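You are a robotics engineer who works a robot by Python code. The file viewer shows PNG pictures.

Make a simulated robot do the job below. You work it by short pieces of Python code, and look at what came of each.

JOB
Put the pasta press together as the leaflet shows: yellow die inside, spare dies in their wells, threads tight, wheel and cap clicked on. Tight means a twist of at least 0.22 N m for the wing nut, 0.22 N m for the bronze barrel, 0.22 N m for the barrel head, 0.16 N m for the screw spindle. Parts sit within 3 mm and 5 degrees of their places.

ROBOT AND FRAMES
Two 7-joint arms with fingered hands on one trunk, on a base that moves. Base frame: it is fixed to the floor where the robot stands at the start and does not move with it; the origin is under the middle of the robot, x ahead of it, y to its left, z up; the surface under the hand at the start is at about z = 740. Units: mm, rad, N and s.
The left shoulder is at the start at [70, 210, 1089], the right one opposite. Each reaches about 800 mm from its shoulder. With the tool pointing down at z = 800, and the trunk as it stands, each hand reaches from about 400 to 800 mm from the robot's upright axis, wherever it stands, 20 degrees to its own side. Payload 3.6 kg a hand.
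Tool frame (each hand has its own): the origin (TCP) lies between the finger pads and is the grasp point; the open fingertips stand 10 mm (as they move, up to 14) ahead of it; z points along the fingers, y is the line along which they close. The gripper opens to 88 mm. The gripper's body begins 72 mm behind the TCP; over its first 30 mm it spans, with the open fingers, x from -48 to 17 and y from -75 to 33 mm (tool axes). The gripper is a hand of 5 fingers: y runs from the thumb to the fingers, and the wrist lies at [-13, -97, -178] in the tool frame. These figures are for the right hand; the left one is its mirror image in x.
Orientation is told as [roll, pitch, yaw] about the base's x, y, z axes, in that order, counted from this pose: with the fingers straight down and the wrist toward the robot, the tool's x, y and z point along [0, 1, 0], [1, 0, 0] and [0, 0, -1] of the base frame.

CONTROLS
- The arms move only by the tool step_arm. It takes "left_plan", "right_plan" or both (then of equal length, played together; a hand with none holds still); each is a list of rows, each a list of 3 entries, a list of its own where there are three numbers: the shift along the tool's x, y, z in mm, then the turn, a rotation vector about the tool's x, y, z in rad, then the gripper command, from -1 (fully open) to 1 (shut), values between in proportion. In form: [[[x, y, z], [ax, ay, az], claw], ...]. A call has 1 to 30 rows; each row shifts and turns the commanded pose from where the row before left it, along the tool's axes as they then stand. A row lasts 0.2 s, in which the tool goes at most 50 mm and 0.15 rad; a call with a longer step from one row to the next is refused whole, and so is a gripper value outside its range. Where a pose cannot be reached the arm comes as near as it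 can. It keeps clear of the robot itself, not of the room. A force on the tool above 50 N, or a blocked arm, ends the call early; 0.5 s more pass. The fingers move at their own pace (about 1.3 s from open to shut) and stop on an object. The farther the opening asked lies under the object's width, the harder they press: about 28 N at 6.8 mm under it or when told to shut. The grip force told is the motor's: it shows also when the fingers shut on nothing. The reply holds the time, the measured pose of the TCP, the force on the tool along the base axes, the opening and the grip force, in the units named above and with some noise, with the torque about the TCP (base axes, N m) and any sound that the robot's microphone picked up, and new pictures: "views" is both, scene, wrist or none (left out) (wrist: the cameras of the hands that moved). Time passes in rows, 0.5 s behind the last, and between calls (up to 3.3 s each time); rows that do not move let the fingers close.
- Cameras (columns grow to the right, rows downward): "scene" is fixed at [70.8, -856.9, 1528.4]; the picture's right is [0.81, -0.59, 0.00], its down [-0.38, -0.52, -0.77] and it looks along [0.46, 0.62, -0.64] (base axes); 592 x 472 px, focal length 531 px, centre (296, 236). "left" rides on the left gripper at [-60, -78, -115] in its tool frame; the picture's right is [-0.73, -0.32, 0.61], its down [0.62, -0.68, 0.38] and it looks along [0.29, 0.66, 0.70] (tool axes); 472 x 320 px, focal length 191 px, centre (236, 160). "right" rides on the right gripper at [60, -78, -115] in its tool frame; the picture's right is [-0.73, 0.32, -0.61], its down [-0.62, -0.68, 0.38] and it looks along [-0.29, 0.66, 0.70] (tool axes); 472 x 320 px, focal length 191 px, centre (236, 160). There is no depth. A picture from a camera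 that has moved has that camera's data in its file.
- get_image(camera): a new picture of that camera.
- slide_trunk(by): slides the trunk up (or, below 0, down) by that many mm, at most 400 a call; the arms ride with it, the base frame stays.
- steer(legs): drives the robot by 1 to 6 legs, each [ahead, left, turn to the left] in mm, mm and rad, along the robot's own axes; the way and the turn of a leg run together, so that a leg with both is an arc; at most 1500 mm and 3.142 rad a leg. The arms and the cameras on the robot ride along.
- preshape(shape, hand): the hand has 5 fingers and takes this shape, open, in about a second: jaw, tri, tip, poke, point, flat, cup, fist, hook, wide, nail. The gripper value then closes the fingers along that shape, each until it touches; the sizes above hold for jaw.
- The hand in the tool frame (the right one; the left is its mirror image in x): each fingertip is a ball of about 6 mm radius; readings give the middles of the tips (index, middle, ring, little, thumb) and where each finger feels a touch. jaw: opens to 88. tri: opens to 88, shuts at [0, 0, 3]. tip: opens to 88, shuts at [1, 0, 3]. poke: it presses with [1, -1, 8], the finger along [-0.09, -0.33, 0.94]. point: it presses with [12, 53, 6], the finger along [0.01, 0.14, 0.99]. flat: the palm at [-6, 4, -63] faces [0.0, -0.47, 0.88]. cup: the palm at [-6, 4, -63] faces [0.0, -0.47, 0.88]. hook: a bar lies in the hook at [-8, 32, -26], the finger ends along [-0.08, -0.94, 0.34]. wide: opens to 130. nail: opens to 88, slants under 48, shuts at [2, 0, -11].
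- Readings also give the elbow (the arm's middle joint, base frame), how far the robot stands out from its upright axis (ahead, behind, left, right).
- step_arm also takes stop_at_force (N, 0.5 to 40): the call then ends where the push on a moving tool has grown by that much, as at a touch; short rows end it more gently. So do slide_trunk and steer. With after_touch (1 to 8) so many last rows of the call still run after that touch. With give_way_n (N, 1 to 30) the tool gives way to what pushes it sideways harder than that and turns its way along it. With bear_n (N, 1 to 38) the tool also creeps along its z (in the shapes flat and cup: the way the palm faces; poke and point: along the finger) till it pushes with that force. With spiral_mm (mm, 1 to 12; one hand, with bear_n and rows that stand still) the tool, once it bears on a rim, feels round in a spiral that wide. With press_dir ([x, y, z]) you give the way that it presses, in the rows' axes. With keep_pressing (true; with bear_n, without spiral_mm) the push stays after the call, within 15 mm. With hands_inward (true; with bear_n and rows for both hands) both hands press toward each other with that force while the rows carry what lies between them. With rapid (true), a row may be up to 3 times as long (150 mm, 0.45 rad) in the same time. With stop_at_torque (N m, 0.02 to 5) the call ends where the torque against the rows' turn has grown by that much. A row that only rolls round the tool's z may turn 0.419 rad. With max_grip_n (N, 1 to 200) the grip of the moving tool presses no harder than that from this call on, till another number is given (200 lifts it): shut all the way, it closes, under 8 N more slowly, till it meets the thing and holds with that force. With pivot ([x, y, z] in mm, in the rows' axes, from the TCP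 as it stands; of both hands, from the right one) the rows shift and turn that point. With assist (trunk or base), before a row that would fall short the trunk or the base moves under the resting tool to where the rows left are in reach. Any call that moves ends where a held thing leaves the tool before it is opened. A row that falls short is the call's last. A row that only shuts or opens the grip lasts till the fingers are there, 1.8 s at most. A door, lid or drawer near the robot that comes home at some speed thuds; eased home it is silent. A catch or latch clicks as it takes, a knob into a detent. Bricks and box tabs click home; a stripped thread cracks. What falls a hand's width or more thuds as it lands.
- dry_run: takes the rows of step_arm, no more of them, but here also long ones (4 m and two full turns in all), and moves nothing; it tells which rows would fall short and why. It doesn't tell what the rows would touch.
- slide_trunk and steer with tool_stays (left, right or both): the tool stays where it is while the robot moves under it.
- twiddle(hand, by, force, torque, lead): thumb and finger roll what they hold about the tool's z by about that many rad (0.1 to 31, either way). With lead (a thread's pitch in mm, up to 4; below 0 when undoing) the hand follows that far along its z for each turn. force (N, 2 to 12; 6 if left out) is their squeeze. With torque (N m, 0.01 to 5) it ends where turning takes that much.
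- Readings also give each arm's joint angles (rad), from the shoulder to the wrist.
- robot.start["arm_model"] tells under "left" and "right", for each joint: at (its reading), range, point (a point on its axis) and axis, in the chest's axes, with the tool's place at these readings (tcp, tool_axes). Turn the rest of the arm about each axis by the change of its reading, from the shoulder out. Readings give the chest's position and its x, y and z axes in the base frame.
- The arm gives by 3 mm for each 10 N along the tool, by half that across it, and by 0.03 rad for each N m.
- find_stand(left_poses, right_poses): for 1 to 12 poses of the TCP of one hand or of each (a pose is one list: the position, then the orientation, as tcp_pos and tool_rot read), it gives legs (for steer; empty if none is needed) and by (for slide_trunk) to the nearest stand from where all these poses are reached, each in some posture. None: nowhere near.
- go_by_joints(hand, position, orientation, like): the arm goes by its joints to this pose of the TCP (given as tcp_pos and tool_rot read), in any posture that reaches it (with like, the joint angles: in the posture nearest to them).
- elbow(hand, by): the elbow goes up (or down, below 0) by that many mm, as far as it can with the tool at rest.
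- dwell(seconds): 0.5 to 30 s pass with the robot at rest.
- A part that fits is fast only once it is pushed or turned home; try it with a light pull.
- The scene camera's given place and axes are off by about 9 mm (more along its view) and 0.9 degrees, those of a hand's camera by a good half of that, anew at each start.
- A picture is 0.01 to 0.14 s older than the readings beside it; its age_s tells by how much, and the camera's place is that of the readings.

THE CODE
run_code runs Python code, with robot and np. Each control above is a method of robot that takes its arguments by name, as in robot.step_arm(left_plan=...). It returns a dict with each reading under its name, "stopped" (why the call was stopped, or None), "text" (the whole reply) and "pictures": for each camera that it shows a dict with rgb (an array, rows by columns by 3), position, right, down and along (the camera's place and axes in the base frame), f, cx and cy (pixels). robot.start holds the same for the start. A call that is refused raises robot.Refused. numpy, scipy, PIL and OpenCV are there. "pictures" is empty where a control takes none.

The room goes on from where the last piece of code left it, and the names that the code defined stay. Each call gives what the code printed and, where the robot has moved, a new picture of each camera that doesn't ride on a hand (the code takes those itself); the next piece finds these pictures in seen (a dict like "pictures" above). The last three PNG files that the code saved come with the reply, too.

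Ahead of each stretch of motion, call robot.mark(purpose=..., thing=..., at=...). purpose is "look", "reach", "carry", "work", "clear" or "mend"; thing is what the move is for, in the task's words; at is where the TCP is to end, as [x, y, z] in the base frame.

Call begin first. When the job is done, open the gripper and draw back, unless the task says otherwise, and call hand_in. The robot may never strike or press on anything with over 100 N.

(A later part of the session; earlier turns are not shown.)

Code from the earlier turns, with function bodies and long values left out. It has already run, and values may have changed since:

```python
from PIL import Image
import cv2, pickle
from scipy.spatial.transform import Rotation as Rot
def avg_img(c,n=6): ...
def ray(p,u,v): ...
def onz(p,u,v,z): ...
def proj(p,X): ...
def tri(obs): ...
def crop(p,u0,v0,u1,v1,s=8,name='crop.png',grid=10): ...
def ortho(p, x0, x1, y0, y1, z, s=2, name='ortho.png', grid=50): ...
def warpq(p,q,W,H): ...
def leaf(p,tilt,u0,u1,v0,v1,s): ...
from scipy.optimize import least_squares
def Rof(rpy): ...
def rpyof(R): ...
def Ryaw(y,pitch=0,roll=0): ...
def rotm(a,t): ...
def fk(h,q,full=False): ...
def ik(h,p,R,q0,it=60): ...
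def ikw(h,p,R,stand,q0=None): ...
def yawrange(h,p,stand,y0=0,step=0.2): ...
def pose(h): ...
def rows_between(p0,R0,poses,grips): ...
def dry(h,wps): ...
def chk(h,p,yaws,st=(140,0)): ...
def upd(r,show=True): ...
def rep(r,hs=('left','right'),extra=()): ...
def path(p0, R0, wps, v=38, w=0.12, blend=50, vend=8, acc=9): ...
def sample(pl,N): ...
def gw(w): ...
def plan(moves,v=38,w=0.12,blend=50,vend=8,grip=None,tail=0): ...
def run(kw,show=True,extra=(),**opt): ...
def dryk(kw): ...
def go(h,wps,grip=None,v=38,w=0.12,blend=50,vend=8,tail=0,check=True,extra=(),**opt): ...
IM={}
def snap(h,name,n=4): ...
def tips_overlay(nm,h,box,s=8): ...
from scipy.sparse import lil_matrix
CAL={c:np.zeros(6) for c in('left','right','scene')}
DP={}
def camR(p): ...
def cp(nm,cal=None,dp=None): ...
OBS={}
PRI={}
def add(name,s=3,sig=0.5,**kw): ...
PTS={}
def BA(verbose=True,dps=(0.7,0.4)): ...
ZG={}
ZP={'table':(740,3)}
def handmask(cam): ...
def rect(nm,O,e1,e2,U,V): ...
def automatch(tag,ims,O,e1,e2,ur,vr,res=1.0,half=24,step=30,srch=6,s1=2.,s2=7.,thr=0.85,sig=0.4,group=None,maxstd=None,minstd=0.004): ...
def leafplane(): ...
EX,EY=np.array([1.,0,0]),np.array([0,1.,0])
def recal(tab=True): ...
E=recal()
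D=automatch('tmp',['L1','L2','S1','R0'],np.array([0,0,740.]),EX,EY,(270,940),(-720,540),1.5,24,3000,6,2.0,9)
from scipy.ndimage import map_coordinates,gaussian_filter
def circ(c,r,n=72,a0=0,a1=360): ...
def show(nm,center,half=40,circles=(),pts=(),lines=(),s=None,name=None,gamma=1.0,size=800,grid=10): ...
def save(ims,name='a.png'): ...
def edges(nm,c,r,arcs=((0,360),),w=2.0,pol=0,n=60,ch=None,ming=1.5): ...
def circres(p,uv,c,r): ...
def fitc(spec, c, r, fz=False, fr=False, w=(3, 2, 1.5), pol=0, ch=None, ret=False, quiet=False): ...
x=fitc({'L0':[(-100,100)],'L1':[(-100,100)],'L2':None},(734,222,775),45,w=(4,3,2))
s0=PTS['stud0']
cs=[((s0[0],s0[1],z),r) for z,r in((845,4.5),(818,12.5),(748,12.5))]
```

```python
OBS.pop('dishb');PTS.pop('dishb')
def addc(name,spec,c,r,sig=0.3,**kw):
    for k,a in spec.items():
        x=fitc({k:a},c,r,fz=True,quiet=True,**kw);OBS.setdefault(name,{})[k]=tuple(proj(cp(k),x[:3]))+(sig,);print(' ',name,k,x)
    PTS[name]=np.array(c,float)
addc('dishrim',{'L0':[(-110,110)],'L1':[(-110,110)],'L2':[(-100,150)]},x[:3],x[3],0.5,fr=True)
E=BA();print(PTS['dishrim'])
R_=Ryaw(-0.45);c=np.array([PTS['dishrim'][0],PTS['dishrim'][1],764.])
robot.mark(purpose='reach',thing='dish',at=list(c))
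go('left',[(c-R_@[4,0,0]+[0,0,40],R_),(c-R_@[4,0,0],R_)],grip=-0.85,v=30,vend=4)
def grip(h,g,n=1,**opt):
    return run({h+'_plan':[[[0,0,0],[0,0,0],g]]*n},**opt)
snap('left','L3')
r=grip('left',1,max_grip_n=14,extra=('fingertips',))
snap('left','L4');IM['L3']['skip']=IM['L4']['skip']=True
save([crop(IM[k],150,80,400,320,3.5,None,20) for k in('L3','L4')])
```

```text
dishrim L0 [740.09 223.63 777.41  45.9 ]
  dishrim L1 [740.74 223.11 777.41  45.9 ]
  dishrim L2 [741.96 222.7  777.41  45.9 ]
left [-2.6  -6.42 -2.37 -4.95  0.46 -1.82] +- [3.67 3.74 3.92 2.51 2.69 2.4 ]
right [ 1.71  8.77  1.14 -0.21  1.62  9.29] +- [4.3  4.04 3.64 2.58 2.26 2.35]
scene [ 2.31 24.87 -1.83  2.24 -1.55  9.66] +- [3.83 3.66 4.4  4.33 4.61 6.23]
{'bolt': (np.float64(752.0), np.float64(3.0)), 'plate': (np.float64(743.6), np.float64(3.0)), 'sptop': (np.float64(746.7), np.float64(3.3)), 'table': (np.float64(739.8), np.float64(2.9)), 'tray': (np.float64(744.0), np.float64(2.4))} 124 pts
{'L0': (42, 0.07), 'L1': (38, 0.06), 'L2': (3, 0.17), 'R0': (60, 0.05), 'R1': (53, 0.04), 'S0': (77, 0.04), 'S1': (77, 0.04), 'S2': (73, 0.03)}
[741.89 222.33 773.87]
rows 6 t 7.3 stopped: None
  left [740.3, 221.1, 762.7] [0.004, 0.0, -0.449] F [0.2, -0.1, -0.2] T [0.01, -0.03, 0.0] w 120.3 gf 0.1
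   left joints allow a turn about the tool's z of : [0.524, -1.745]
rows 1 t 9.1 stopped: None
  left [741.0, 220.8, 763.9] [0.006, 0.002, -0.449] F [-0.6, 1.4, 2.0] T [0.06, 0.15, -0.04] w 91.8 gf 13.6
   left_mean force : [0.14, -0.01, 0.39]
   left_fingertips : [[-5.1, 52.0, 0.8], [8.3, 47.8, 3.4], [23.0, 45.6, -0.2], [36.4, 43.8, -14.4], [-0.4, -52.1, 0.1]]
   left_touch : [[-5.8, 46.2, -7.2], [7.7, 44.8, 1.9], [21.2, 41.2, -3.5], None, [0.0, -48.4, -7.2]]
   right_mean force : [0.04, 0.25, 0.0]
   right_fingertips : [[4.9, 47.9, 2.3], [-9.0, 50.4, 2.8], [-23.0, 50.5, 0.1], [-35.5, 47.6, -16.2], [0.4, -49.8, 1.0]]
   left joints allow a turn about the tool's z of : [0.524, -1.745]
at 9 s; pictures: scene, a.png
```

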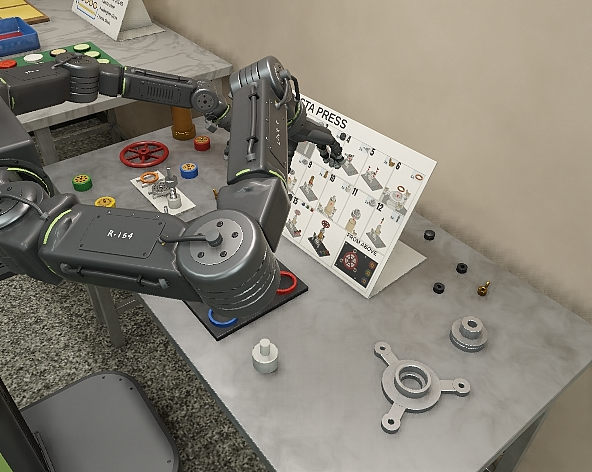

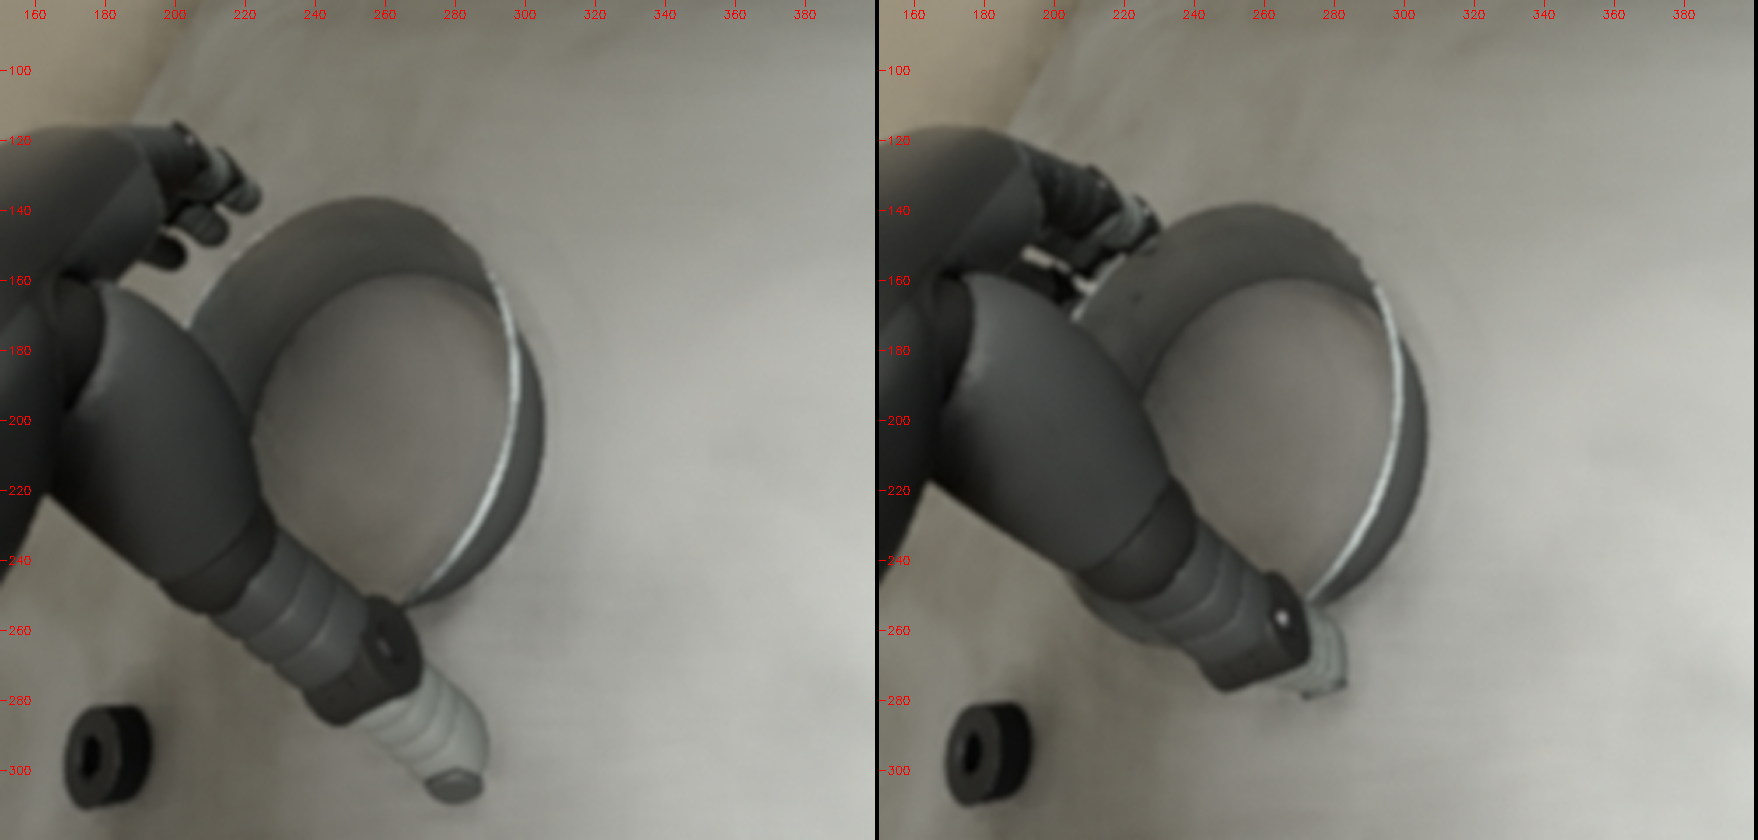

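```python
robot.mark(purpose='carry',thing='dish',at=[465,-35,772])
p,R=pose('left')
go('left',[(p+[-10,0,125],R),((540,170,910),Ryaw(-0.85)),((470,110,910),Ryaw(-1.1))],blend=70,extra=('fingertips',))
snap('left','L5');snap('right','R5');snap('scene','S5')
crop(IM['L5'],0,0,472,320,3.5,'a.png',20);
```

```text
rows 14 t 12.6 stopped: None
  left [469.0, 109.2, 910.8] [-0.001, -0.005, -1.1] F [0.0, 0.5, -1.2] T [0.03, -0.01, 0.0] w 83.6 gf 13.6
   left_fingertips : [[-5.1, 52.0, 0.8], [7.9, 49.1, 4.1], [23.0, 45.6, -0.2], [36.4, 43.8, -14.4], [-0.4, -52.1, 0.1]]
   left_touch : [[-6.0, 46.6, -6.7], [7.5, 45.0, 3.6], [20.9, 40.5, -0.4], None, [0.2, -47.1, -4.6]]
   right_fingertips : [[4.9, 47.9, 2.3], [-9.0, 50.4, 2.8], [-23.0, 50.5, 0.1], [-35.5, 47.6, -16.2], [0.4, -49.8, 1.0]]
   left joints allow a turn about the tool's z of : [2.094, -3.142]
at 13 s; pictures: scene, a.png
```

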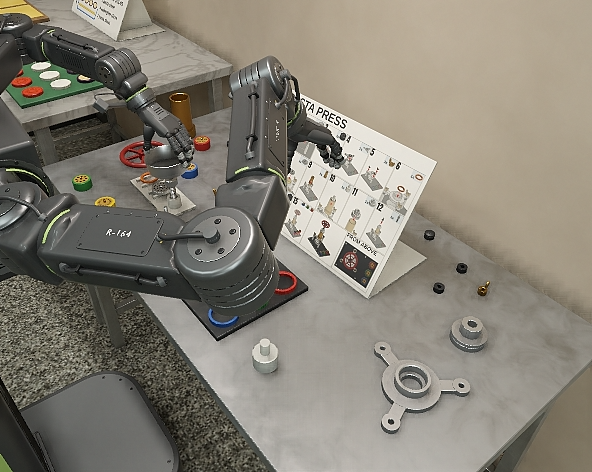

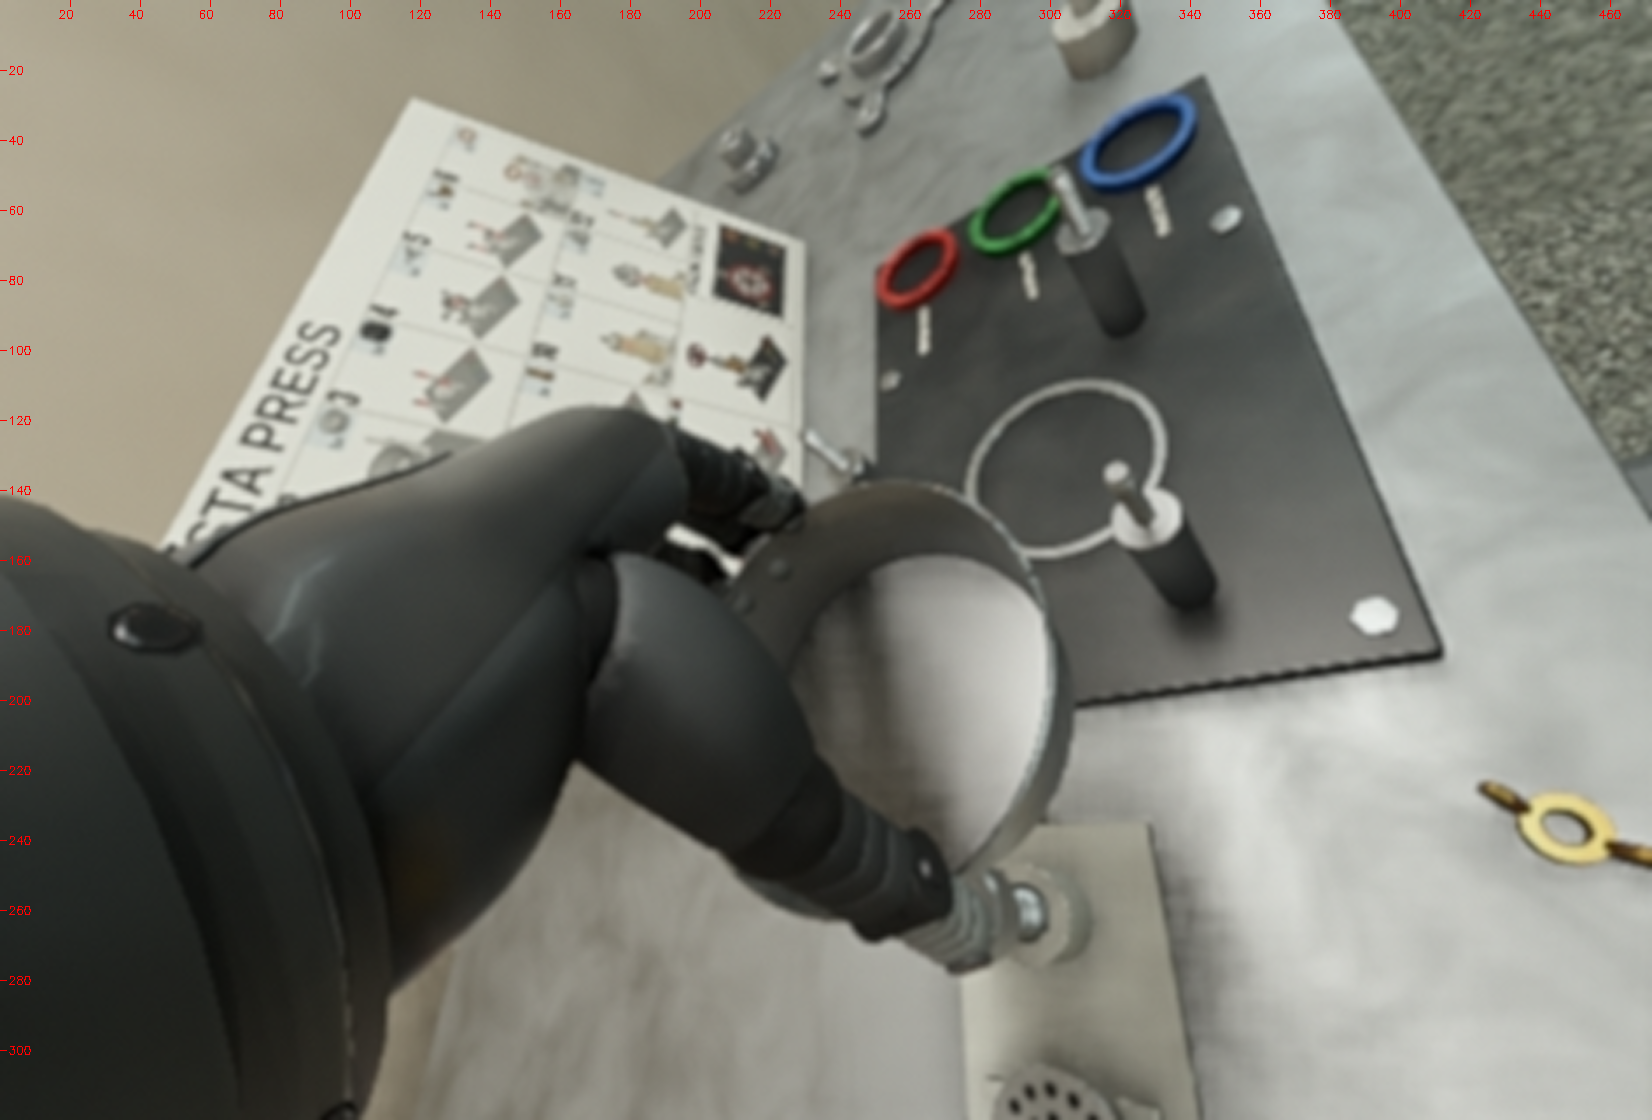

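```python
add('lTR',3.5,L5=(412,97));add('lTR',S0=(1311,487))
add('lBR',3.5,L5=(806,243));add('bFR',3.5,L5=(890,381));add('pFR',3.5,1.0,L5=(875,270));add('stud0',3.5,L5=(812,436));add('tNR',3.5,L5=(1150,825))
addc('dishrim',{'L3':[(-90,30)]},PTS['dishrim'],45.9,0.5,fr=True)
add('sp1',3.5,L3=(150*3.5+91,80*3.5+756))
E=BA(False);E=recal()
for k in E:
    if '_' not in k[0] and np.abs(E[k]).max()>0.7:print(k,E[k])
for n in PTS:
    if '_' not in n:print(n,PTS[n])
ims=[ortho(cp(k),330,600,-280,100,748,2.2,None,20) for k in('L5','R0')];save(ims)
```

```text
dishrim L3 [742.04 222.02 773.87  45.9 ]
leaf {'S0': 14, 'L0': 1, 'R0': 33, 'L1': 1, 'R1': 47, 'S1': 14, 'L2': 0, 'S2': 14, 'L5': 0, 'R5': 47, 'S5': 14}
tab {'S0': 14, 'L0': 2, 'R0': 0, 'L1': 2, 'R1': 0, 'S1': 21, 'L2': 0, 'S2': 21, 'L5': 3, 'R5': 0, 'S5': 20}
left [-4.01 -5.64 -3.22 -2.34 -0.77 -1.47] +- [2.42 2.63 3.86 1.64 1.58 1.7 ]
right [ 1.81 11.17 -1.03  0.82  2.47  7.22] +- [4.76 5.22 3.85 2.83 2.24 2.19]
scene [ 0.64 23.31 -6.32  3.73 -4.18 18.45] +- [4.64 3.42 4.35 4.56 5.41 6.08]
{'bolt': (np.float64(755.0), np.float64(2.1)), 'plate': (np.float64(747.9), np.float64(2.4)), 'sptop': (np.float64(753.4), np.float64(2.5)), 'table': (np.float64(739.8), np.float64(2.0)), 'tray': (np.float64(743.7), np.float64(2.2))} 104 pts
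{'L0': (15, 0.23), 'L1': (14, 0.24), 'L2': (3, 0.24), 'L3': (2, 0.15), 'L5': (9, 0.27), 'R0': (40, 0.08), 'R1': (52, 0.05), 'R5': (47, 0.04), 'S0': (35, 0.04), 'S1': (39, 0.04), 'S2': (35, 0.02), 'S5': (34, 0.02)}
('sp1', 'L0') [-1.05 -0.08]
('pFR', 'L5') [ 1.1  -0.18]
('stud0', 'L5') [-2.58 -0.16]
lBL [627.    64.38 745.4 ]
lTL [ 772.84   75.3  1005.41]
lBR [ 657.04 -354.8   745.61]
foot [818.48  78.91 740.88]
pFL [571.45  75.98 747.94]
pFR [ 576.88 -262.2   747.93]
bFL [557.64  62.84 754.97]
bFR [ 560.63 -142.35  754.99]
tFR [531.15 123.81 743.69]
tNR [452.06 121.36 743.67]
tNL [447.73 320.23 743.68]
tFL [527.43 324.26 743.67]
stud0 [548.95 -36.12 845.94]
sp1 [755.4  327.68 753.4 ]
sp2 [ 792.8  -419.9   753.34]
spid1 [ 638.1  -601.77  756.37]
whl [533.1  417.73 756.97]
dishrim [740.49 219.71 772.9 ]
lTR [ 802.75 -342.39 1007.13]
at 13 s; pictures: a.png
```

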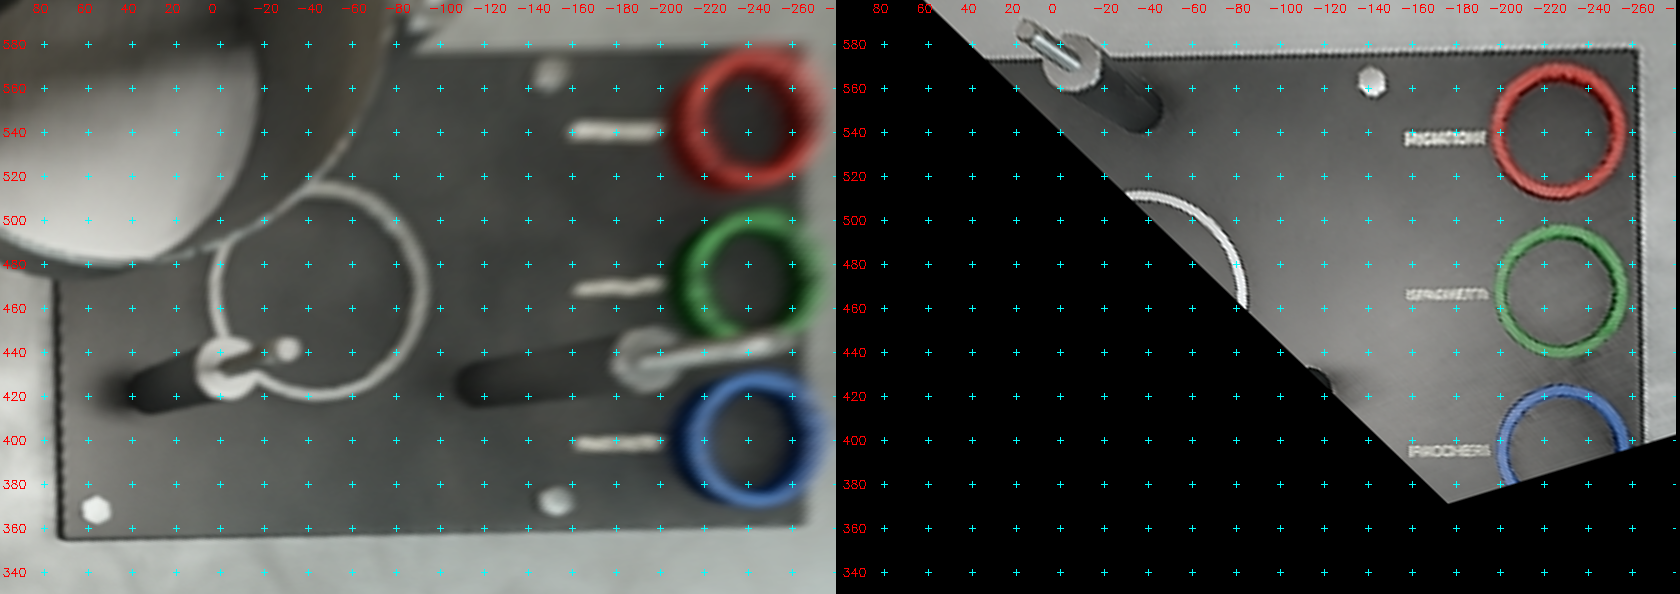

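```python
import scipy.sparse as sp,scipy.sparse.linalg as spl
from scipy.optimize._numdiff import approx_derivative,group_columns
LP=np.array([712.,-0.07,0.56])
def base_ok(n):
    ps=np.array([IM[k]['position'] for k in OBS[n]]);return len(ps)>1 and np.ptp(ps,axis=0).max()>25
def BA(verbose=True,dps=(0.7,0.4)):
    global LP
    names=[n for n in OBS if base_ok(n)];ims=sorted({k for n in names for k in OBS[n]})
    hims=[k for k in ims if IM[k]['cam']!='scene']
    cams=['left','right','scene'];C={k:cp(k) for k in ims}
    X0=np.array([PTS[n] if n in PTS else tri([(C[k],u,v) for k,(u,v,s) in OBS[n].items()])[0] for n in names])
    by={k:np.array([(i,)+OBS[n][k] for i,n in enumerate(names) if k in OBS[n]]) for k in ims}
    groups=sorted({PRI[n][0] for n in names if n in PRI});gi={g:i for i,g in enumerate(groups)}
    pr=np.array([(i,gi[PRI[n][0]],PRI[n][1]) for i,n in enumerate(names) if n in PRI]);pi_,pg=pr[:,0].astype(int),pr[:,1].astype(int)
    li=np.array([i for i,n in enumerate(names) if n.startswith('leaf_')],int)
    o1=18;o2=o1+6*len(hims);o4=o2+len(groups);o3=o4+3
    x0=np.r_[np.concatenate([CAL[c] for c in cams]),np.concatenate([DP.get(k,np.zeros(6)) for k in hims]),[ZG.get(g,740) for g in groups],LP*[1,100,100],X0.ravel()]
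    sg=np.r_[[7]*3,[4]*3,[7]*3,[4]*3,[12]*3,[7,7,14],np.tile([dps[0]]*3+[dps[1]]*3,len(hims))]
    hi={k:i for i,k in enumerate(hims)}
    def res(x,split=False):
        X=x[o3:].reshape(-1,3);out=[x[:o2]/sg];d={}
        for k in ims:
            ci=cams.index(IM[k]['cam']);b=by[k]
            dp=x[o1+6*hi[k]:][:6] if k in hi else np.zeros(6)
            e=(proj(cp(k,x[6*ci:6*ci+6],dp),X[b[:,0].astype(int)])-b[:,1:3]);d[k]=e
            e=e/b[:,3:];n=np.linalg.norm(e,axis=1,keepdims=True)+1e-9
            out.append((e*np.sqrt(6*np.log1p(n**2/6))/n).ravel())
        out.append((X[pi_,2]-x[o2+pg])/pr[:,2])
        out.append(np.array([(x[o2+gi[g]]-ZP.get(g,(740,100))[0])/ZP.get(g,(740,100))[1] for g in groups]))
        out.append((X[li,0]-x[o4]-x[o4+1]*(X[li,1]+150)/100-x[o4+2]*(X[li,2]-870)/100)/0.1)
        return d if split else np.concatenate(out)
    m=len(res(x0));Sp=lil_matrix((m,len(x0)),dtype=int)
    for i in range(o2):Sp[i,i]=1
    r=o2
    for k in ims:
        ci=cams.index(IM[k]['cam'])
        for row in by[k]:
            Sp[r:r+2,6*ci:6*ci+6]=1
            if k in hi:j=o1+6*hi[k];Sp[r:r+2,j:j+6]=1
            j=o3+3*int(row[0]);Sp[r:r+2,j:j+3]=1;r+=2
    for i,g in zip(pi_,pg):Sp[r,o3+3*i+2]=1;Sp[r,o2+g]=1;r+=1
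    for g in groups:Sp[r,o2+gi[g]]=1;r+=1
    for i in li:Sp[r,o3+3*i:o3+3*i+3]=1;Sp[r,o4:o3]=1;r+=1
    Sp=Sp.tocsr();grp=group_columns(Sp);x=x0.copy();lam=1e-4;f=res(x)
    for it in range(60):
        J=approx_derivative(res,x,method='2-point',abs_step=1e-4,f0=f,sparsity=(Sp,grp));H=(J.T@J).tocsc()
        while lam<1e4:
            dx=-spl.spsolve(H+lam*sp.identity(len(x),format='csc'),J.T@f);f2=res(x+dx)
            if f2@f2<=f@f:lam=max(lam/5,1e-7);break
            lam*=10
        else:break
        x=x+dx;dd=f@f-f2@f2;f=f2
        if dd<1e-3:break
    lu=spl.splu(H+1e-7*sp.identity(len(x),format='csc'));cov=lu.solve(np.eye(len(x),o3))[:o3]
    for i,c in enumerate(cams):CAL[c]=x[6*i:6*i+6].copy()
    for i,k in enumerate(hims):DP[k]=x[o1+6*i:o1+6*i+6].copy()
    for g in groups:ZG[g]=float(x[o2+gi[g]])
    if len(li):LP=x[o4:o3]/[1,100,100]
    for i,n in enumerate(names):PTS[n]=x[o3+3*i:o3+3*i+3].copy()
    d=res(x,True);sd=np.sqrt(np.diag(cov))
    if verbose:
        for i,c in enumerate(cams):print(c,CAL[c],'+-',sd[6*i:6*i+6])
        print({g:(round(ZG[g],1),round(float(sd[o2+gi[g]]),1)) for g in groups},len(names),'pts',LP)
        print({k:(len(d[k]),round(float(np.median(np.linalg.norm(d[k],axis=1))),2)) for k in ims})
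    return {(names[int(b[0])],k):e for k in ims for b,e in zip(by[k],d[k])}
def leafplane():
    n=np.array([-1,LP[1],LP[2]]);n/=np.linalg.norm(n)
    e1=np.cross([0,0,1],n);e1/=np.linalg.norm(e1);e2=np.cross(n,e1)
    O=np.array([LP[0]+LP[1]*(65+150)+LP[2]*(745-870),65,745]);return O,e1,e2
for k in('S2','S5','R5'):IM[k]['skip']=True
m=np.ones((320,472),np.uint8);cv2.circle(m,(256,200),68,0,-1);IM['L5']['mask']=m
for n in [n for n in OBS if '_' in n]:OBS.pop(n);PTS.pop(n,None);PRI.pop(n,None)
for c in CAL:CAL[c]*=0
DP.clear();PTS.clear()
E=BA()
A=np.array([PTS[n] for n in('lBL','lTL','lBR','lTR')]);LP=np.linalg.lstsq(np.c_[np.ones(4),A[:,1]+150,A[:,2]-870],A[:,0],rcond=None)[0];print(LP)
E=recal();E=recal()
for k in E:
    if '_' not in k[0] and np.abs(E[k]).max()>0.7:print(k,E[k])
for n in PTS:
    if '_' not in n:print(n,PTS[n])
print({k:v for k,v in DP.items()})
ims=[ortho(cp(k),330,600,-280,100,ZG['plate'],2.2,None,20) for k in('L5','R0')];save(ims)
save([show('L5',(240,125),20,pts=[PTS['stud0']]),show('L5',(320,140),30)],'b.png')
```

```text
left [-3.82 -6.1  -4.08 -2.45 -0.45 -1.46] +- [2.43 2.61 4.07 1.79 1.63 1.89]
right [ 2.66 11.81 -0.85  0.64  2.79  7.31] +- [5.09 5.29 3.89 2.88 2.32 2.28]
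scene [ 0.6  23.56 -6.83  3.74 -4.18 16.79] +- [4.65 3.6  4.46 4.79 5.48 6.22]
{'bolt': (754.8, 2.6), 'plate': (747.7, 2.8), 'sptop': (753.3, 2.9), 'tray': (743.6, 2.4)} 19 pts [712.    -0.07   0.56]
{'L0': (12, 0.24), 'L1': (11, 0.24), 'L2': (3, 0.23), 'L3': (2, 0.17), 'L5': (6, 0.43), 'R0': (7, 0.27), 'R1': (5, 0.31), 'S0': (7, 0.19), 'S1': (4, 0.23)}
[713.02  -0.07   0.56]
leaf {'S0': 61, 'L0': 27, 'R0': 53, 'L1': 24, 'R1': 48, 'S1': 46, 'L2': 0, 'L5': 23}
tab {'S0': 14, 'L0': 2, 'R0': 0, 'L1': 2, 'R1': 0, 'S1': 14, 'L2': 0, 'L5': 2}
left [-3.29 -1.54 -6.65 -3.67  0.09 -0.96] +- [2.15 1.89 2.65 1.36 1.29 1.52]
right [ 3.58  8.07 -2.61  0.04  1.74 10.05] +- [3.18 2.93 2.73 2.17 1.66 1.62]
scene [ 0.5  23.89 -5.97  3.19 -4.83 18.03] +- [2.94 2.77 3.15 3.73 3.6  5.28]
{'bolt': (754.8, 2.1), 'plate': (747.2, 2.3), 'sptop': (751.3, 2.3), 'table': (739.7, 1.9), 'tray': (744.8, 2.1)} 91 pts [713.6   -0.07   0.57]
{'L0': (41, 0.09), 'L1': (37, 0.09), 'L2': (3, 0.13), 'L3': (2, 0.25), 'L5': (31, 0.14), 'R0': (60, 0.06), 'R1': (53, 0.05), 'S0': (62, 0.07), 'S1': (44, 0.07)}
leaf {'S0': 60, 'L0': 27, 'R0': 51, 'L1': 24, 'R1': 47, 'S1': 45, 'L2': 0, 'L5': 22}
tab {'S0': 14, 'L0': 2, 'R0': 0, 'L1': 2, 'R1': 0, 'S1': 14, 'L2': 0, 'L5': 2}
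left [-3.13 -1.68 -6.84 -3.7   0.25 -0.86] +- [2.16 1.89 2.66 1.36 1.29 1.52]
right [ 3.64  8.12 -2.55 -0.09  1.66 10.02] +- [3.22 2.93 2.74 2.17 1.66 1.62]
scene [ 0.27 24.05 -5.93  2.93 -5.16 17.84] +- [2.95 2.78 3.17 3.74 3.61 5.29]
{'bolt': (754.8, 2.1), 'plate': (747.2, 2.3), 'sptop': (751.2, 2.3), 'table': (739.7, 1.9), 'tray': (744.8, 2.1)} 90 pts [713.71  -0.07   0.57]
{'L0': (41, 0.09), 'L1': (37, 0.09), 'L2': (3, 0.13), 'L3': (2, 0.25), 'L5': (30, 0.14), 'R0': (58, 0.06), 'R1': (52, 0.05), 'S0': (61, 0.07), 'S1': (43, 0.07)}
('sp1', 'L0') [-1.35  0.09]
('sp1', 'L1') [-0.95 -0.08]
('pFR', 'L5') [0.85 0.37]
('stud0', 'L5') [-2.62 -0.78]
lBL [626.92  64.23 745.76]
lTL [ 773.98   76.51 1005.19]
lBR [ 658.5  -353.31  744.51]
foot [820.01  78.67 739.27]
pFL [571.63  75.73 747.18]
pFR [ 578.42 -260.8   747.15]
bFL [557.66  62.66 754.8 ]
bFR [ 561.65 -141.53  754.81]
tFR [530.87 123.57 744.82]
tNR [451.87 121.46 744.8 ]
tNL [447.56 318.97 744.81]
tFL [526.98 323.06 744.81]
stud0 [549.55 -36.3  845.87]
sp1 [756.37 329.16 751.34]
sp2 [ 795.41 -418.12  751.12]
spid1 [ 641.19 -600.55  753.06]
whl [532.12 414.5  759.42]
dishrim [741.14 220.53 771.98]
lTR [ 804.83 -341.05 1006.04]
{'L0': array([ 0.08, -0.56, -0.25, -0.47, -0.15,  0.  ]), 'L1': array([-0.03,  0.26,  0.16,  0.01,  0.2 , -0.23]), 'L2': array([ 0.04,  0.05, -0.04,  0.07, -0.08,  0.01]), 'L3': array([ 0.08,  0.19, -0.08,  0.33, -0.06,  0.14]), 'L5': array([-0.2 ,  0.05,  0.14,  0.03,  0.1 ,  0.07]), 'R0': array([-0.42,  0.24,  0.09,  0.18,  0.35,  0.18]), 'R1': array([ 0.46, -0.16, -0.12, -0.18, -0.34, -0.08])}
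at 13 s; pictures: a.png, b.png
```

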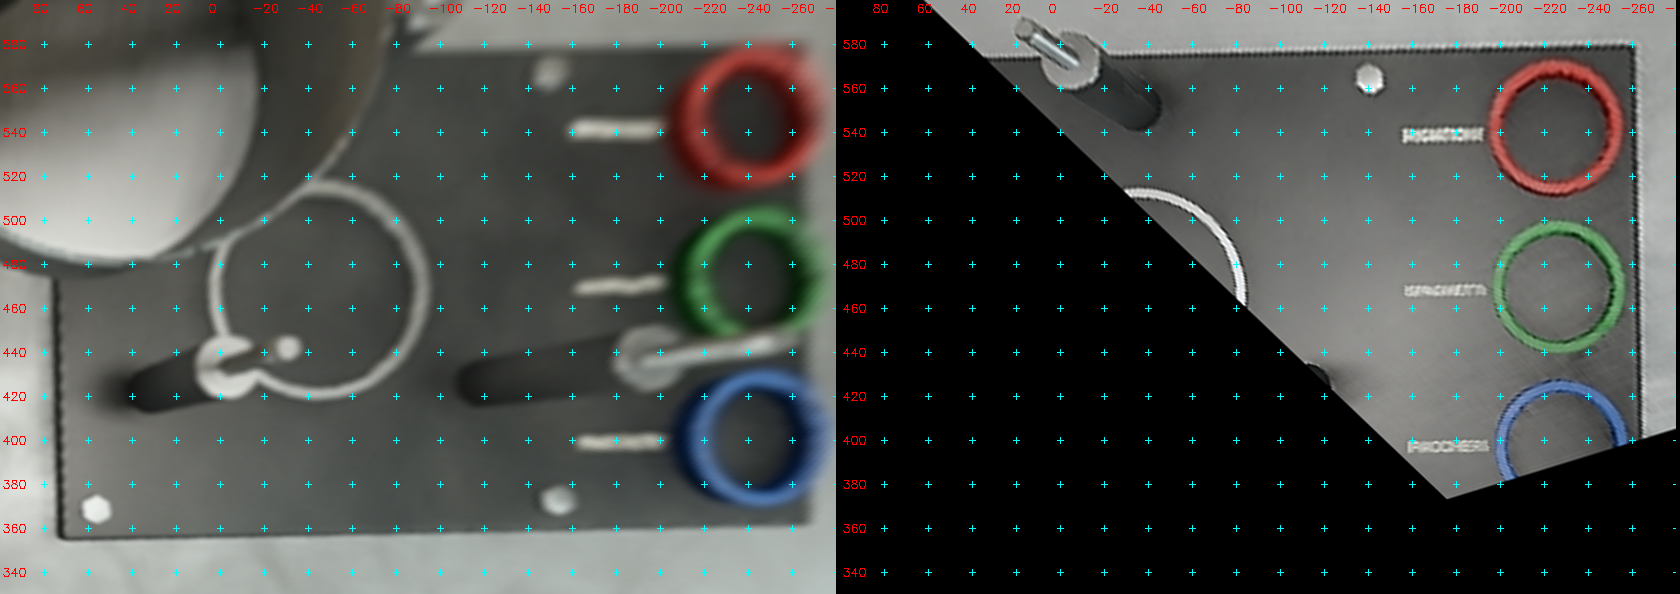

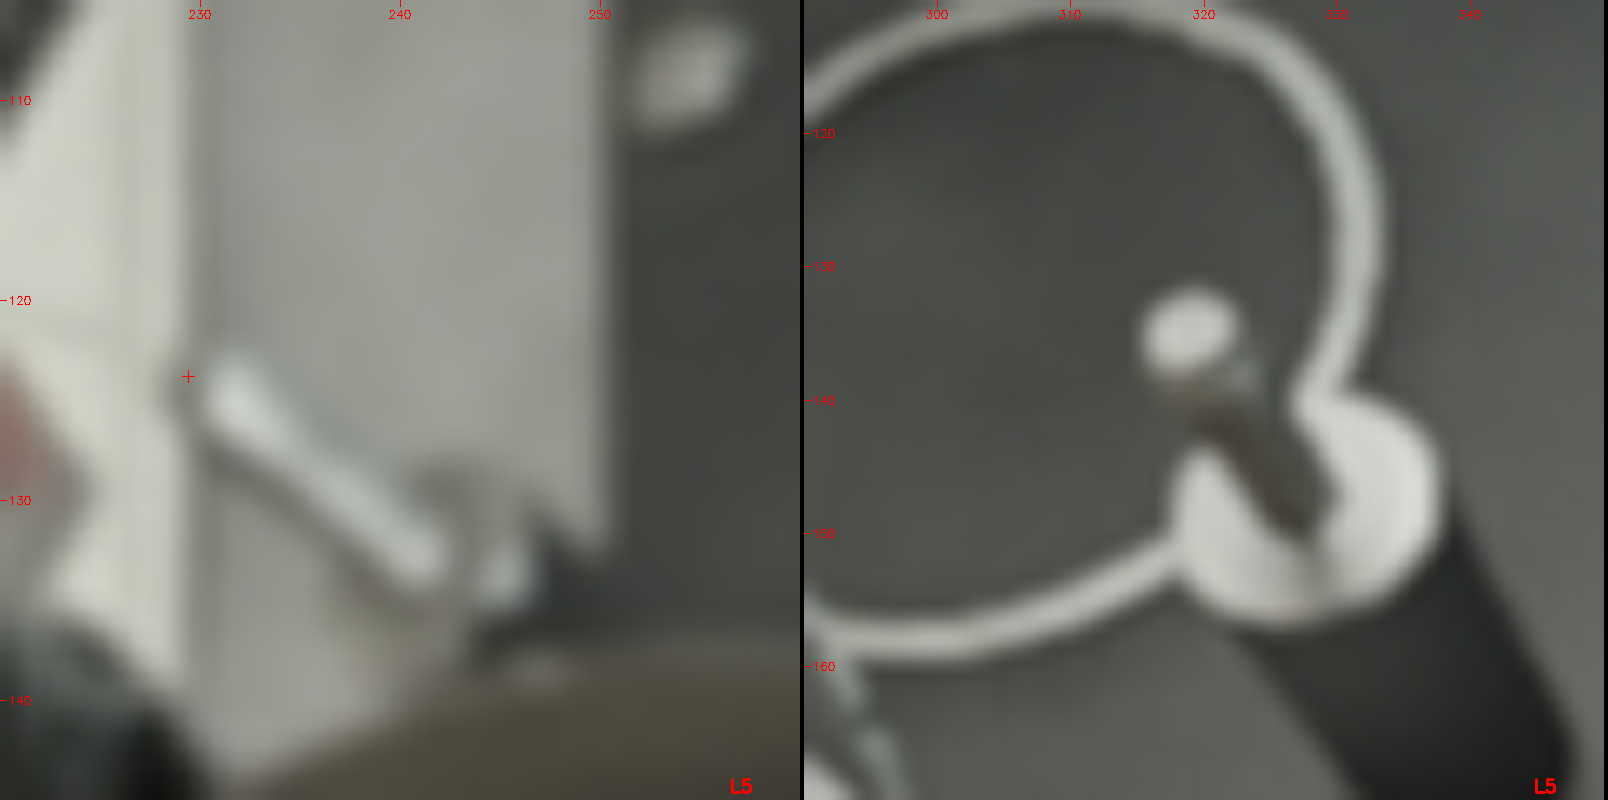

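```python
add('stud0',1,L5=(229.6,123.9))
for n in('pFL','pFR'):PRI.pop(n);OBS.pop(n);PTS.pop(n)
def ring_obs(spec,c=(467,-39,752)):
    for k,a in spec.items():
        xo=fitc({k:a},c,47.5,fz=True,fr=True,pol=-1,quiet=True,w=(2.5,1.5,1.5));xi=fitc({k:a},c,43.5,fz=True,fr=True,pol=1,quiet=True,w=(2.5,1.5,1.5))
        m=(xo+xi)/2;print(k,xo,xi);OBS.setdefault('ring',{})[k]=tuple(proj(cp(k),m[:3]))+(0.3 if k=='L5' else 0.6,)
    PTS['ring']=np.array(c,float);PRI['ring']=('plate',0.1)
print(fitc({'L5':[(-20,20),(-180,-20),(70,100)]},(467,-39,752),47.5,fz=True,pol=-1),fitc({'L5':[(-20,20),(-180,-20),(70,100)]},(467,-39,752),43.5,fz=True,pol=1))
ring_obs({'L5':[(-190,10),(70,95)],'L0':[(-10,100)],'R0':[(-95,5)]})
ims=[k for k in IM if not IM[k].get('skip')]
automatch('txt',['L5','R0','R1'],np.array([0,0,752.]),EX,EY,(380,560),(-206,-140),0.5,30,12,12,3,12,0.8,0.4,'plate');
E=BA();print(PTS['ring'],PTS['stud0'])
c=PTS['ring'].copy();R_=Ryaw(-1.55)
robot.mark(purpose='carry',thing='dish',at=[c[0],c[1],776])
go('left',[((c[0]-2,c[1]+12,895),R_)])
snap('left','L6');IM['L6']['mask']=IM['L5']['mask']
crop(IM['L6'],0,0,472,320,3.5,'a.png',20);
```

```text
circle [467.   -41.62 752.    48.95] n 34 med 0.09
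circle [466.03 -40.83 752.    43.33] n 36 med 0.1
[467.   -41.62 752.    48.95] [466.03 -40.83 752.    43.33]
L5 [466.8  -43.38 752.    47.5 ] [466.06 -40.71 752.    43.5 ]
L0 [466.03 -39.5  752.    47.5 ] [465.87 -39.77 752.    43.5 ]
R0 [465.71 -37.92 752.    47.5 ] [465.94 -37.97 752.    43.5 ]
txt {'L5': 10, 'R0': 15, 'R1': 12}
left [-3.29 -1.73 -7.36 -3.57 -0.12 -1.3 ] +- [2.09 1.86 2.53 1.32 1.25 1.5 ]
right [ 5.51  9.15 -2.4  -0.04  2.35 10.17] +- [3.01 2.69 2.67 2.13 1.62 1.61]
scene [ 0.84 24.53 -6.98  2.76 -4.47 17.59] +- [2.93 2.76 3.07 3.72 3.59 5.19]
{'bolt': (754.9, 2.1), 'plate': (754.1, 1.9), 'sptop': (751.6, 2.3), 'table': (740.1, 1.9), 'tray': (744.5, 2.1)} 104 pts [713.58  -0.07   0.57]
{'L0': (41, 0.1), 'L1': (36, 0.09), 'L2': (3, 0.13), 'L3': (2, 0.25), 'L5': (40, 0.24), 'R0': (73, 0.06), 'R1': (63, 0.05), 'S0': (60, 0.06), 'S1': (43, 0.07)}
[465.72 -39.89 754.08] [549.66 -36.9  846.07]
rows 7 t 14.6 stopped: None
  left [463.7, -28.4, 893.0] [-0.001, 0.002, -1.55] F [0.2, 0.9, -1.2] T [-0.01, 0.01, 0.0] w 83.7 gf 14.4
   left_touch : [[-5.6, 47.6, -7.5], [7.7, 45.6, 2.9], [20.8, 40.4, -0.7], None, [-1.2, -47.0, -3.8]]
   left joints allow a turn about the tool's z of : [1.571, -2.793]
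at 15 s; pictures: scene, a.png
```

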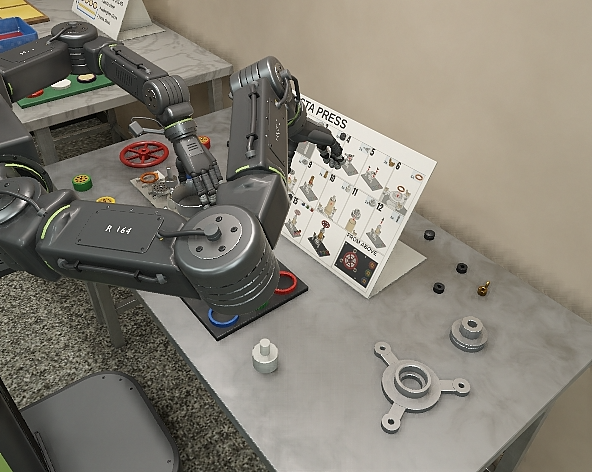

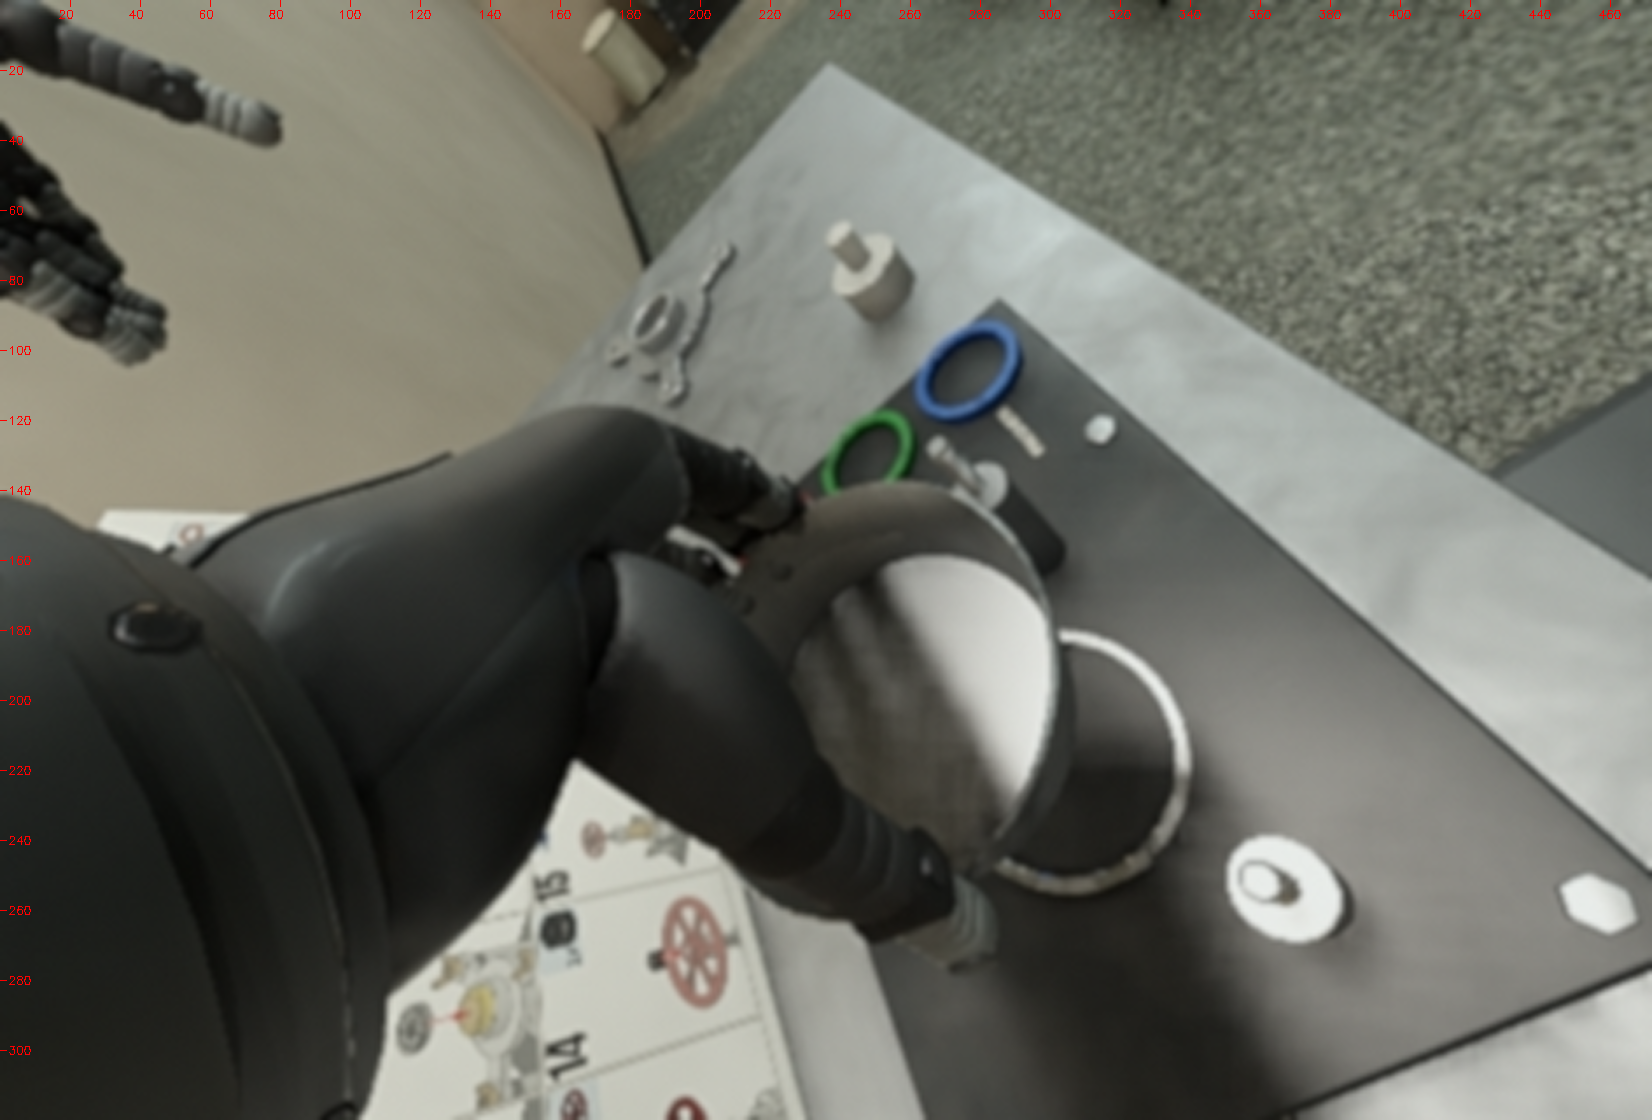

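```python
add('stud1',3.5,0.3,L6=(1259,881),L5=(318.9*3.5,135*3.5))
add('bNL',3.5,0.3,L5=(1374,616),L6=(1598,903));add('bNR',3.5,0.4,L5=(1226,219),L6=(1101,429))
for n in('bNL','bNR'):PRI[n]=('bolt',0.3)
add('stud2',3.5,0.8,L5=(1060,176),L6=(936,443))
for n in('stud0','stud1','stud2'):PRI[n]=('stud',0.2)
add('pist',3.5,0.6,L6=(838,232));add('pist',S0=(796,1025))
E=BA(False)
def ring_obs(spec,c):
    for k,a in spec.items():
        xo=fitc({k:a},c,48.3,fz=True,fr=True,pol=-1,quiet=True,w=(2.5,1.5,1.5));xi=fitc({k:a},c,43.7,fz=True,fr=True,pol=1,quiet=True,w=(2.5,1.5,1.5))
        m=(xo+xi)/2;print(k,xo,xi);OBS.setdefault('ring',{})[k]=tuple(proj(cp(k),m[:3]))+(0.25 if k in('L5','L6') else 0.6,)
ring_obs({'L5':[(-190,10),(70,95)],'L6':[(60,200)],'L0':[(-10,100)],'R0':[(-95,5)]},PTS['ring'])
s1=PTS['stud1'];x=fitc({'L5':[(100,230)],'L6':[(170,400)]},(s1[0],s1[1],813),11,pol=-1)
addc('sh1',{'L5':[(10,230)],'L6':[(170,420)]},x[:3],x[3],0.25,pol=-1)
E=recal()
for k in E:
    if '_' not in k[0] and np.abs(E[k]).max()>0.7:print(k,E[k])
for n in PTS:
    if '_' not in n:print(n,PTS[n])
# nominal mounts -> precise TCP from camera pose
def mounts():
    M={}
    for h in('left','right'):
        sg=np.array([-1,1,1]) ; A=[];B=[]
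        for k,p in IM.items():
            if p['cam']=='scene':continue
            P_,R=p['tcp'];t=R.T@(p['position']-P_);Rc=R.T@camR(p)
            if p['cam']!=h:t=t*sg;Rc=np.diag(sg)@Rc@np.diag(sg)
            A.append(t);B.append(Rc)
        M[h]=(np.mean(A,0),Rot.from_matrix(np.array(B)).mean().as_matrix())
    print(M['left'],np.std(A,0));return M
MT=mounts()
def tcp_of(nm):
    p=IM[nm];t,Rc=MT[p['cam']];R=camR(p)@Rc.T;return p['position']-R@t,R
P6,R6=tcp_of('L6');print(P6,rpyof(R6)*1000)
for zr in(7.,):
    x=fitc({'L6':[(-140,-60),(-210,-150)]},P6+[0,0,zr],46,fz=True);print(R6.T@(x[:3]-P6))
xb=fitc({'L6':[(-170,-50)]},P6+[0,0,-21],40.5,fz=True);print(R6.T@(xb[:3]-P6))
save([show('L6',(260,200),75,[(x[:3],x[3]),(xb[:3],xb[3])]),show('L6',(320,220),60,[(PTS['ring'],48.3),(PTS['ring'],43.7),(PTS['sh1'],11),(PTS['stud1'],4)])])
```

```text
L5 [464.24 -40.16 754.04  48.3 ] [463.52 -38.27 754.04  43.7 ]
L6 [463.83 -38.75 754.04  48.3 ] [463.62 -39.16 754.04  43.7 ]
L0 [463.32 -39.47 754.04  48.3 ] [463.53 -39.15 754.04  43.7 ]
R0 [463.23 -37.81 754.04  48.3 ] [463.84 -38.4  754.04  43.7 ]
circle [419.74  34.32 813.49  10.84] n 59 med 0.11
  sh1 L5 [419.84  34.19 813.49  11.02]
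  sh1 L6 [419.79  34.28 813.49  10.8 ]
leaf {'S0': 60, 'L0': 27, 'R0': 51, 'L1': 24, 'R1': 47, 'S1': 45, 'L2': 0, 'L5': 21, 'L6': 0}
tab {'S0': 14, 'L0': 2, 'R0': 0, 'L1': 2, 'R1': 0, 'S1': 14, 'L2': 0, 'L5': 2, 'L6': 0}
left [-0.9  -0.86 -5.6  -3.61  1.23 -1.91] +- [1.97 1.83 2.29 1.31 1.08 1.38]
right [ 3.66 10.52 -0.57 -1.01  3.24  8.58] +- [2.98 2.61 2.49 1.86 1.5  1.54]
scene [ 0.6  27.47 -5.38 -2.11 -4.04 15.73] +- [2.88 2.66 2.95 3.43 3.51 4.25]
{'bolt': (755.1, 2.0), 'plate': (754.4, 1.8), 'sptop': (751.5, 2.3), 'stud': (845.9, 1.9), 'table': (740.2, 1.9), 'tray': (744.4, 2.0)} 110 pts [711.88  -0.07   0.57]
{'L0': (41, 0.09), 'L1': (36, 0.09), 'L2': (3, 0.15), 'L3': (2, 0.28), 'L5': (44, 0.22), 'L6': (7, 0.15), 'R0': (73, 0.06), 'R1': (63, 0.05), 'S0': (61, 0.06), 'S1': (43, 0.07)}
('sp1', 'L0') [-1.51  0.29]
('sp1', 'L1') [-1.12  0.14]
('stud2', 'L5') [-0.9 -1.2]
('lBR', 'R0') [0.08 0.75]
lBL [626.02  63.96 745.6 ]
lTL [ 772.8    76.05 1005.63]
lBR [ 656.49 -353.91  744.77]
foot [820.03  77.95 738.29]
bFL [556.47  62.65 755.1 ]
bFR [ 560.06 -141.85  755.1 ]
tFR [529.96 123.65 744.37]
tNR [450.72 121.81 744.34]
tNL [447.04 319.49 744.36]
tFL [526.56 323.48 744.35]
stud0 [548.24 -36.5  845.92]
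sp1 [755.7  329.47 751.63]
sp2 [ 793.56 -419.09  751.39]
spid1 [ 638.76 -601.29  753.  ]
whl [531.93 415.06 758.96]
dishrim [740.61 220.92 771.74]
lTR [ 802.63 -341.86 1006.71]
ring [463.76 -39.01 754.45]
stud1 [419.92  34.18 845.91]
bNL [367.01  59.33 755.11]
bNR [ 370.32 -145.13  755.12]
stud2 [ 421.89 -113.19  845.9 ]
pist [ 403.29 -356.43  798.28]
sh1 [419.92  34.13 813.78]
(array([ -59.57,  -77.89, -115.09]), array([[-0.73,  0.62,  0.29],
       [-0.32, -0.68,  0.66],
       [ 0.61,  0.38,  0.7 ]])) [1.01 1.04 0.65]
[462.05 -28.22 893.39] [    0.38     3.18 -1550.84]
circle [464.95 -26.46 900.39  48.81] n 17 med 0.17
[ 2.94 -1.72 -6.99]
circle [462.17 -26.02 872.39  40.26] n 18 med 0.1
[ 0.16 -2.13 21.01]
at 15 s; pictures: a.png
```

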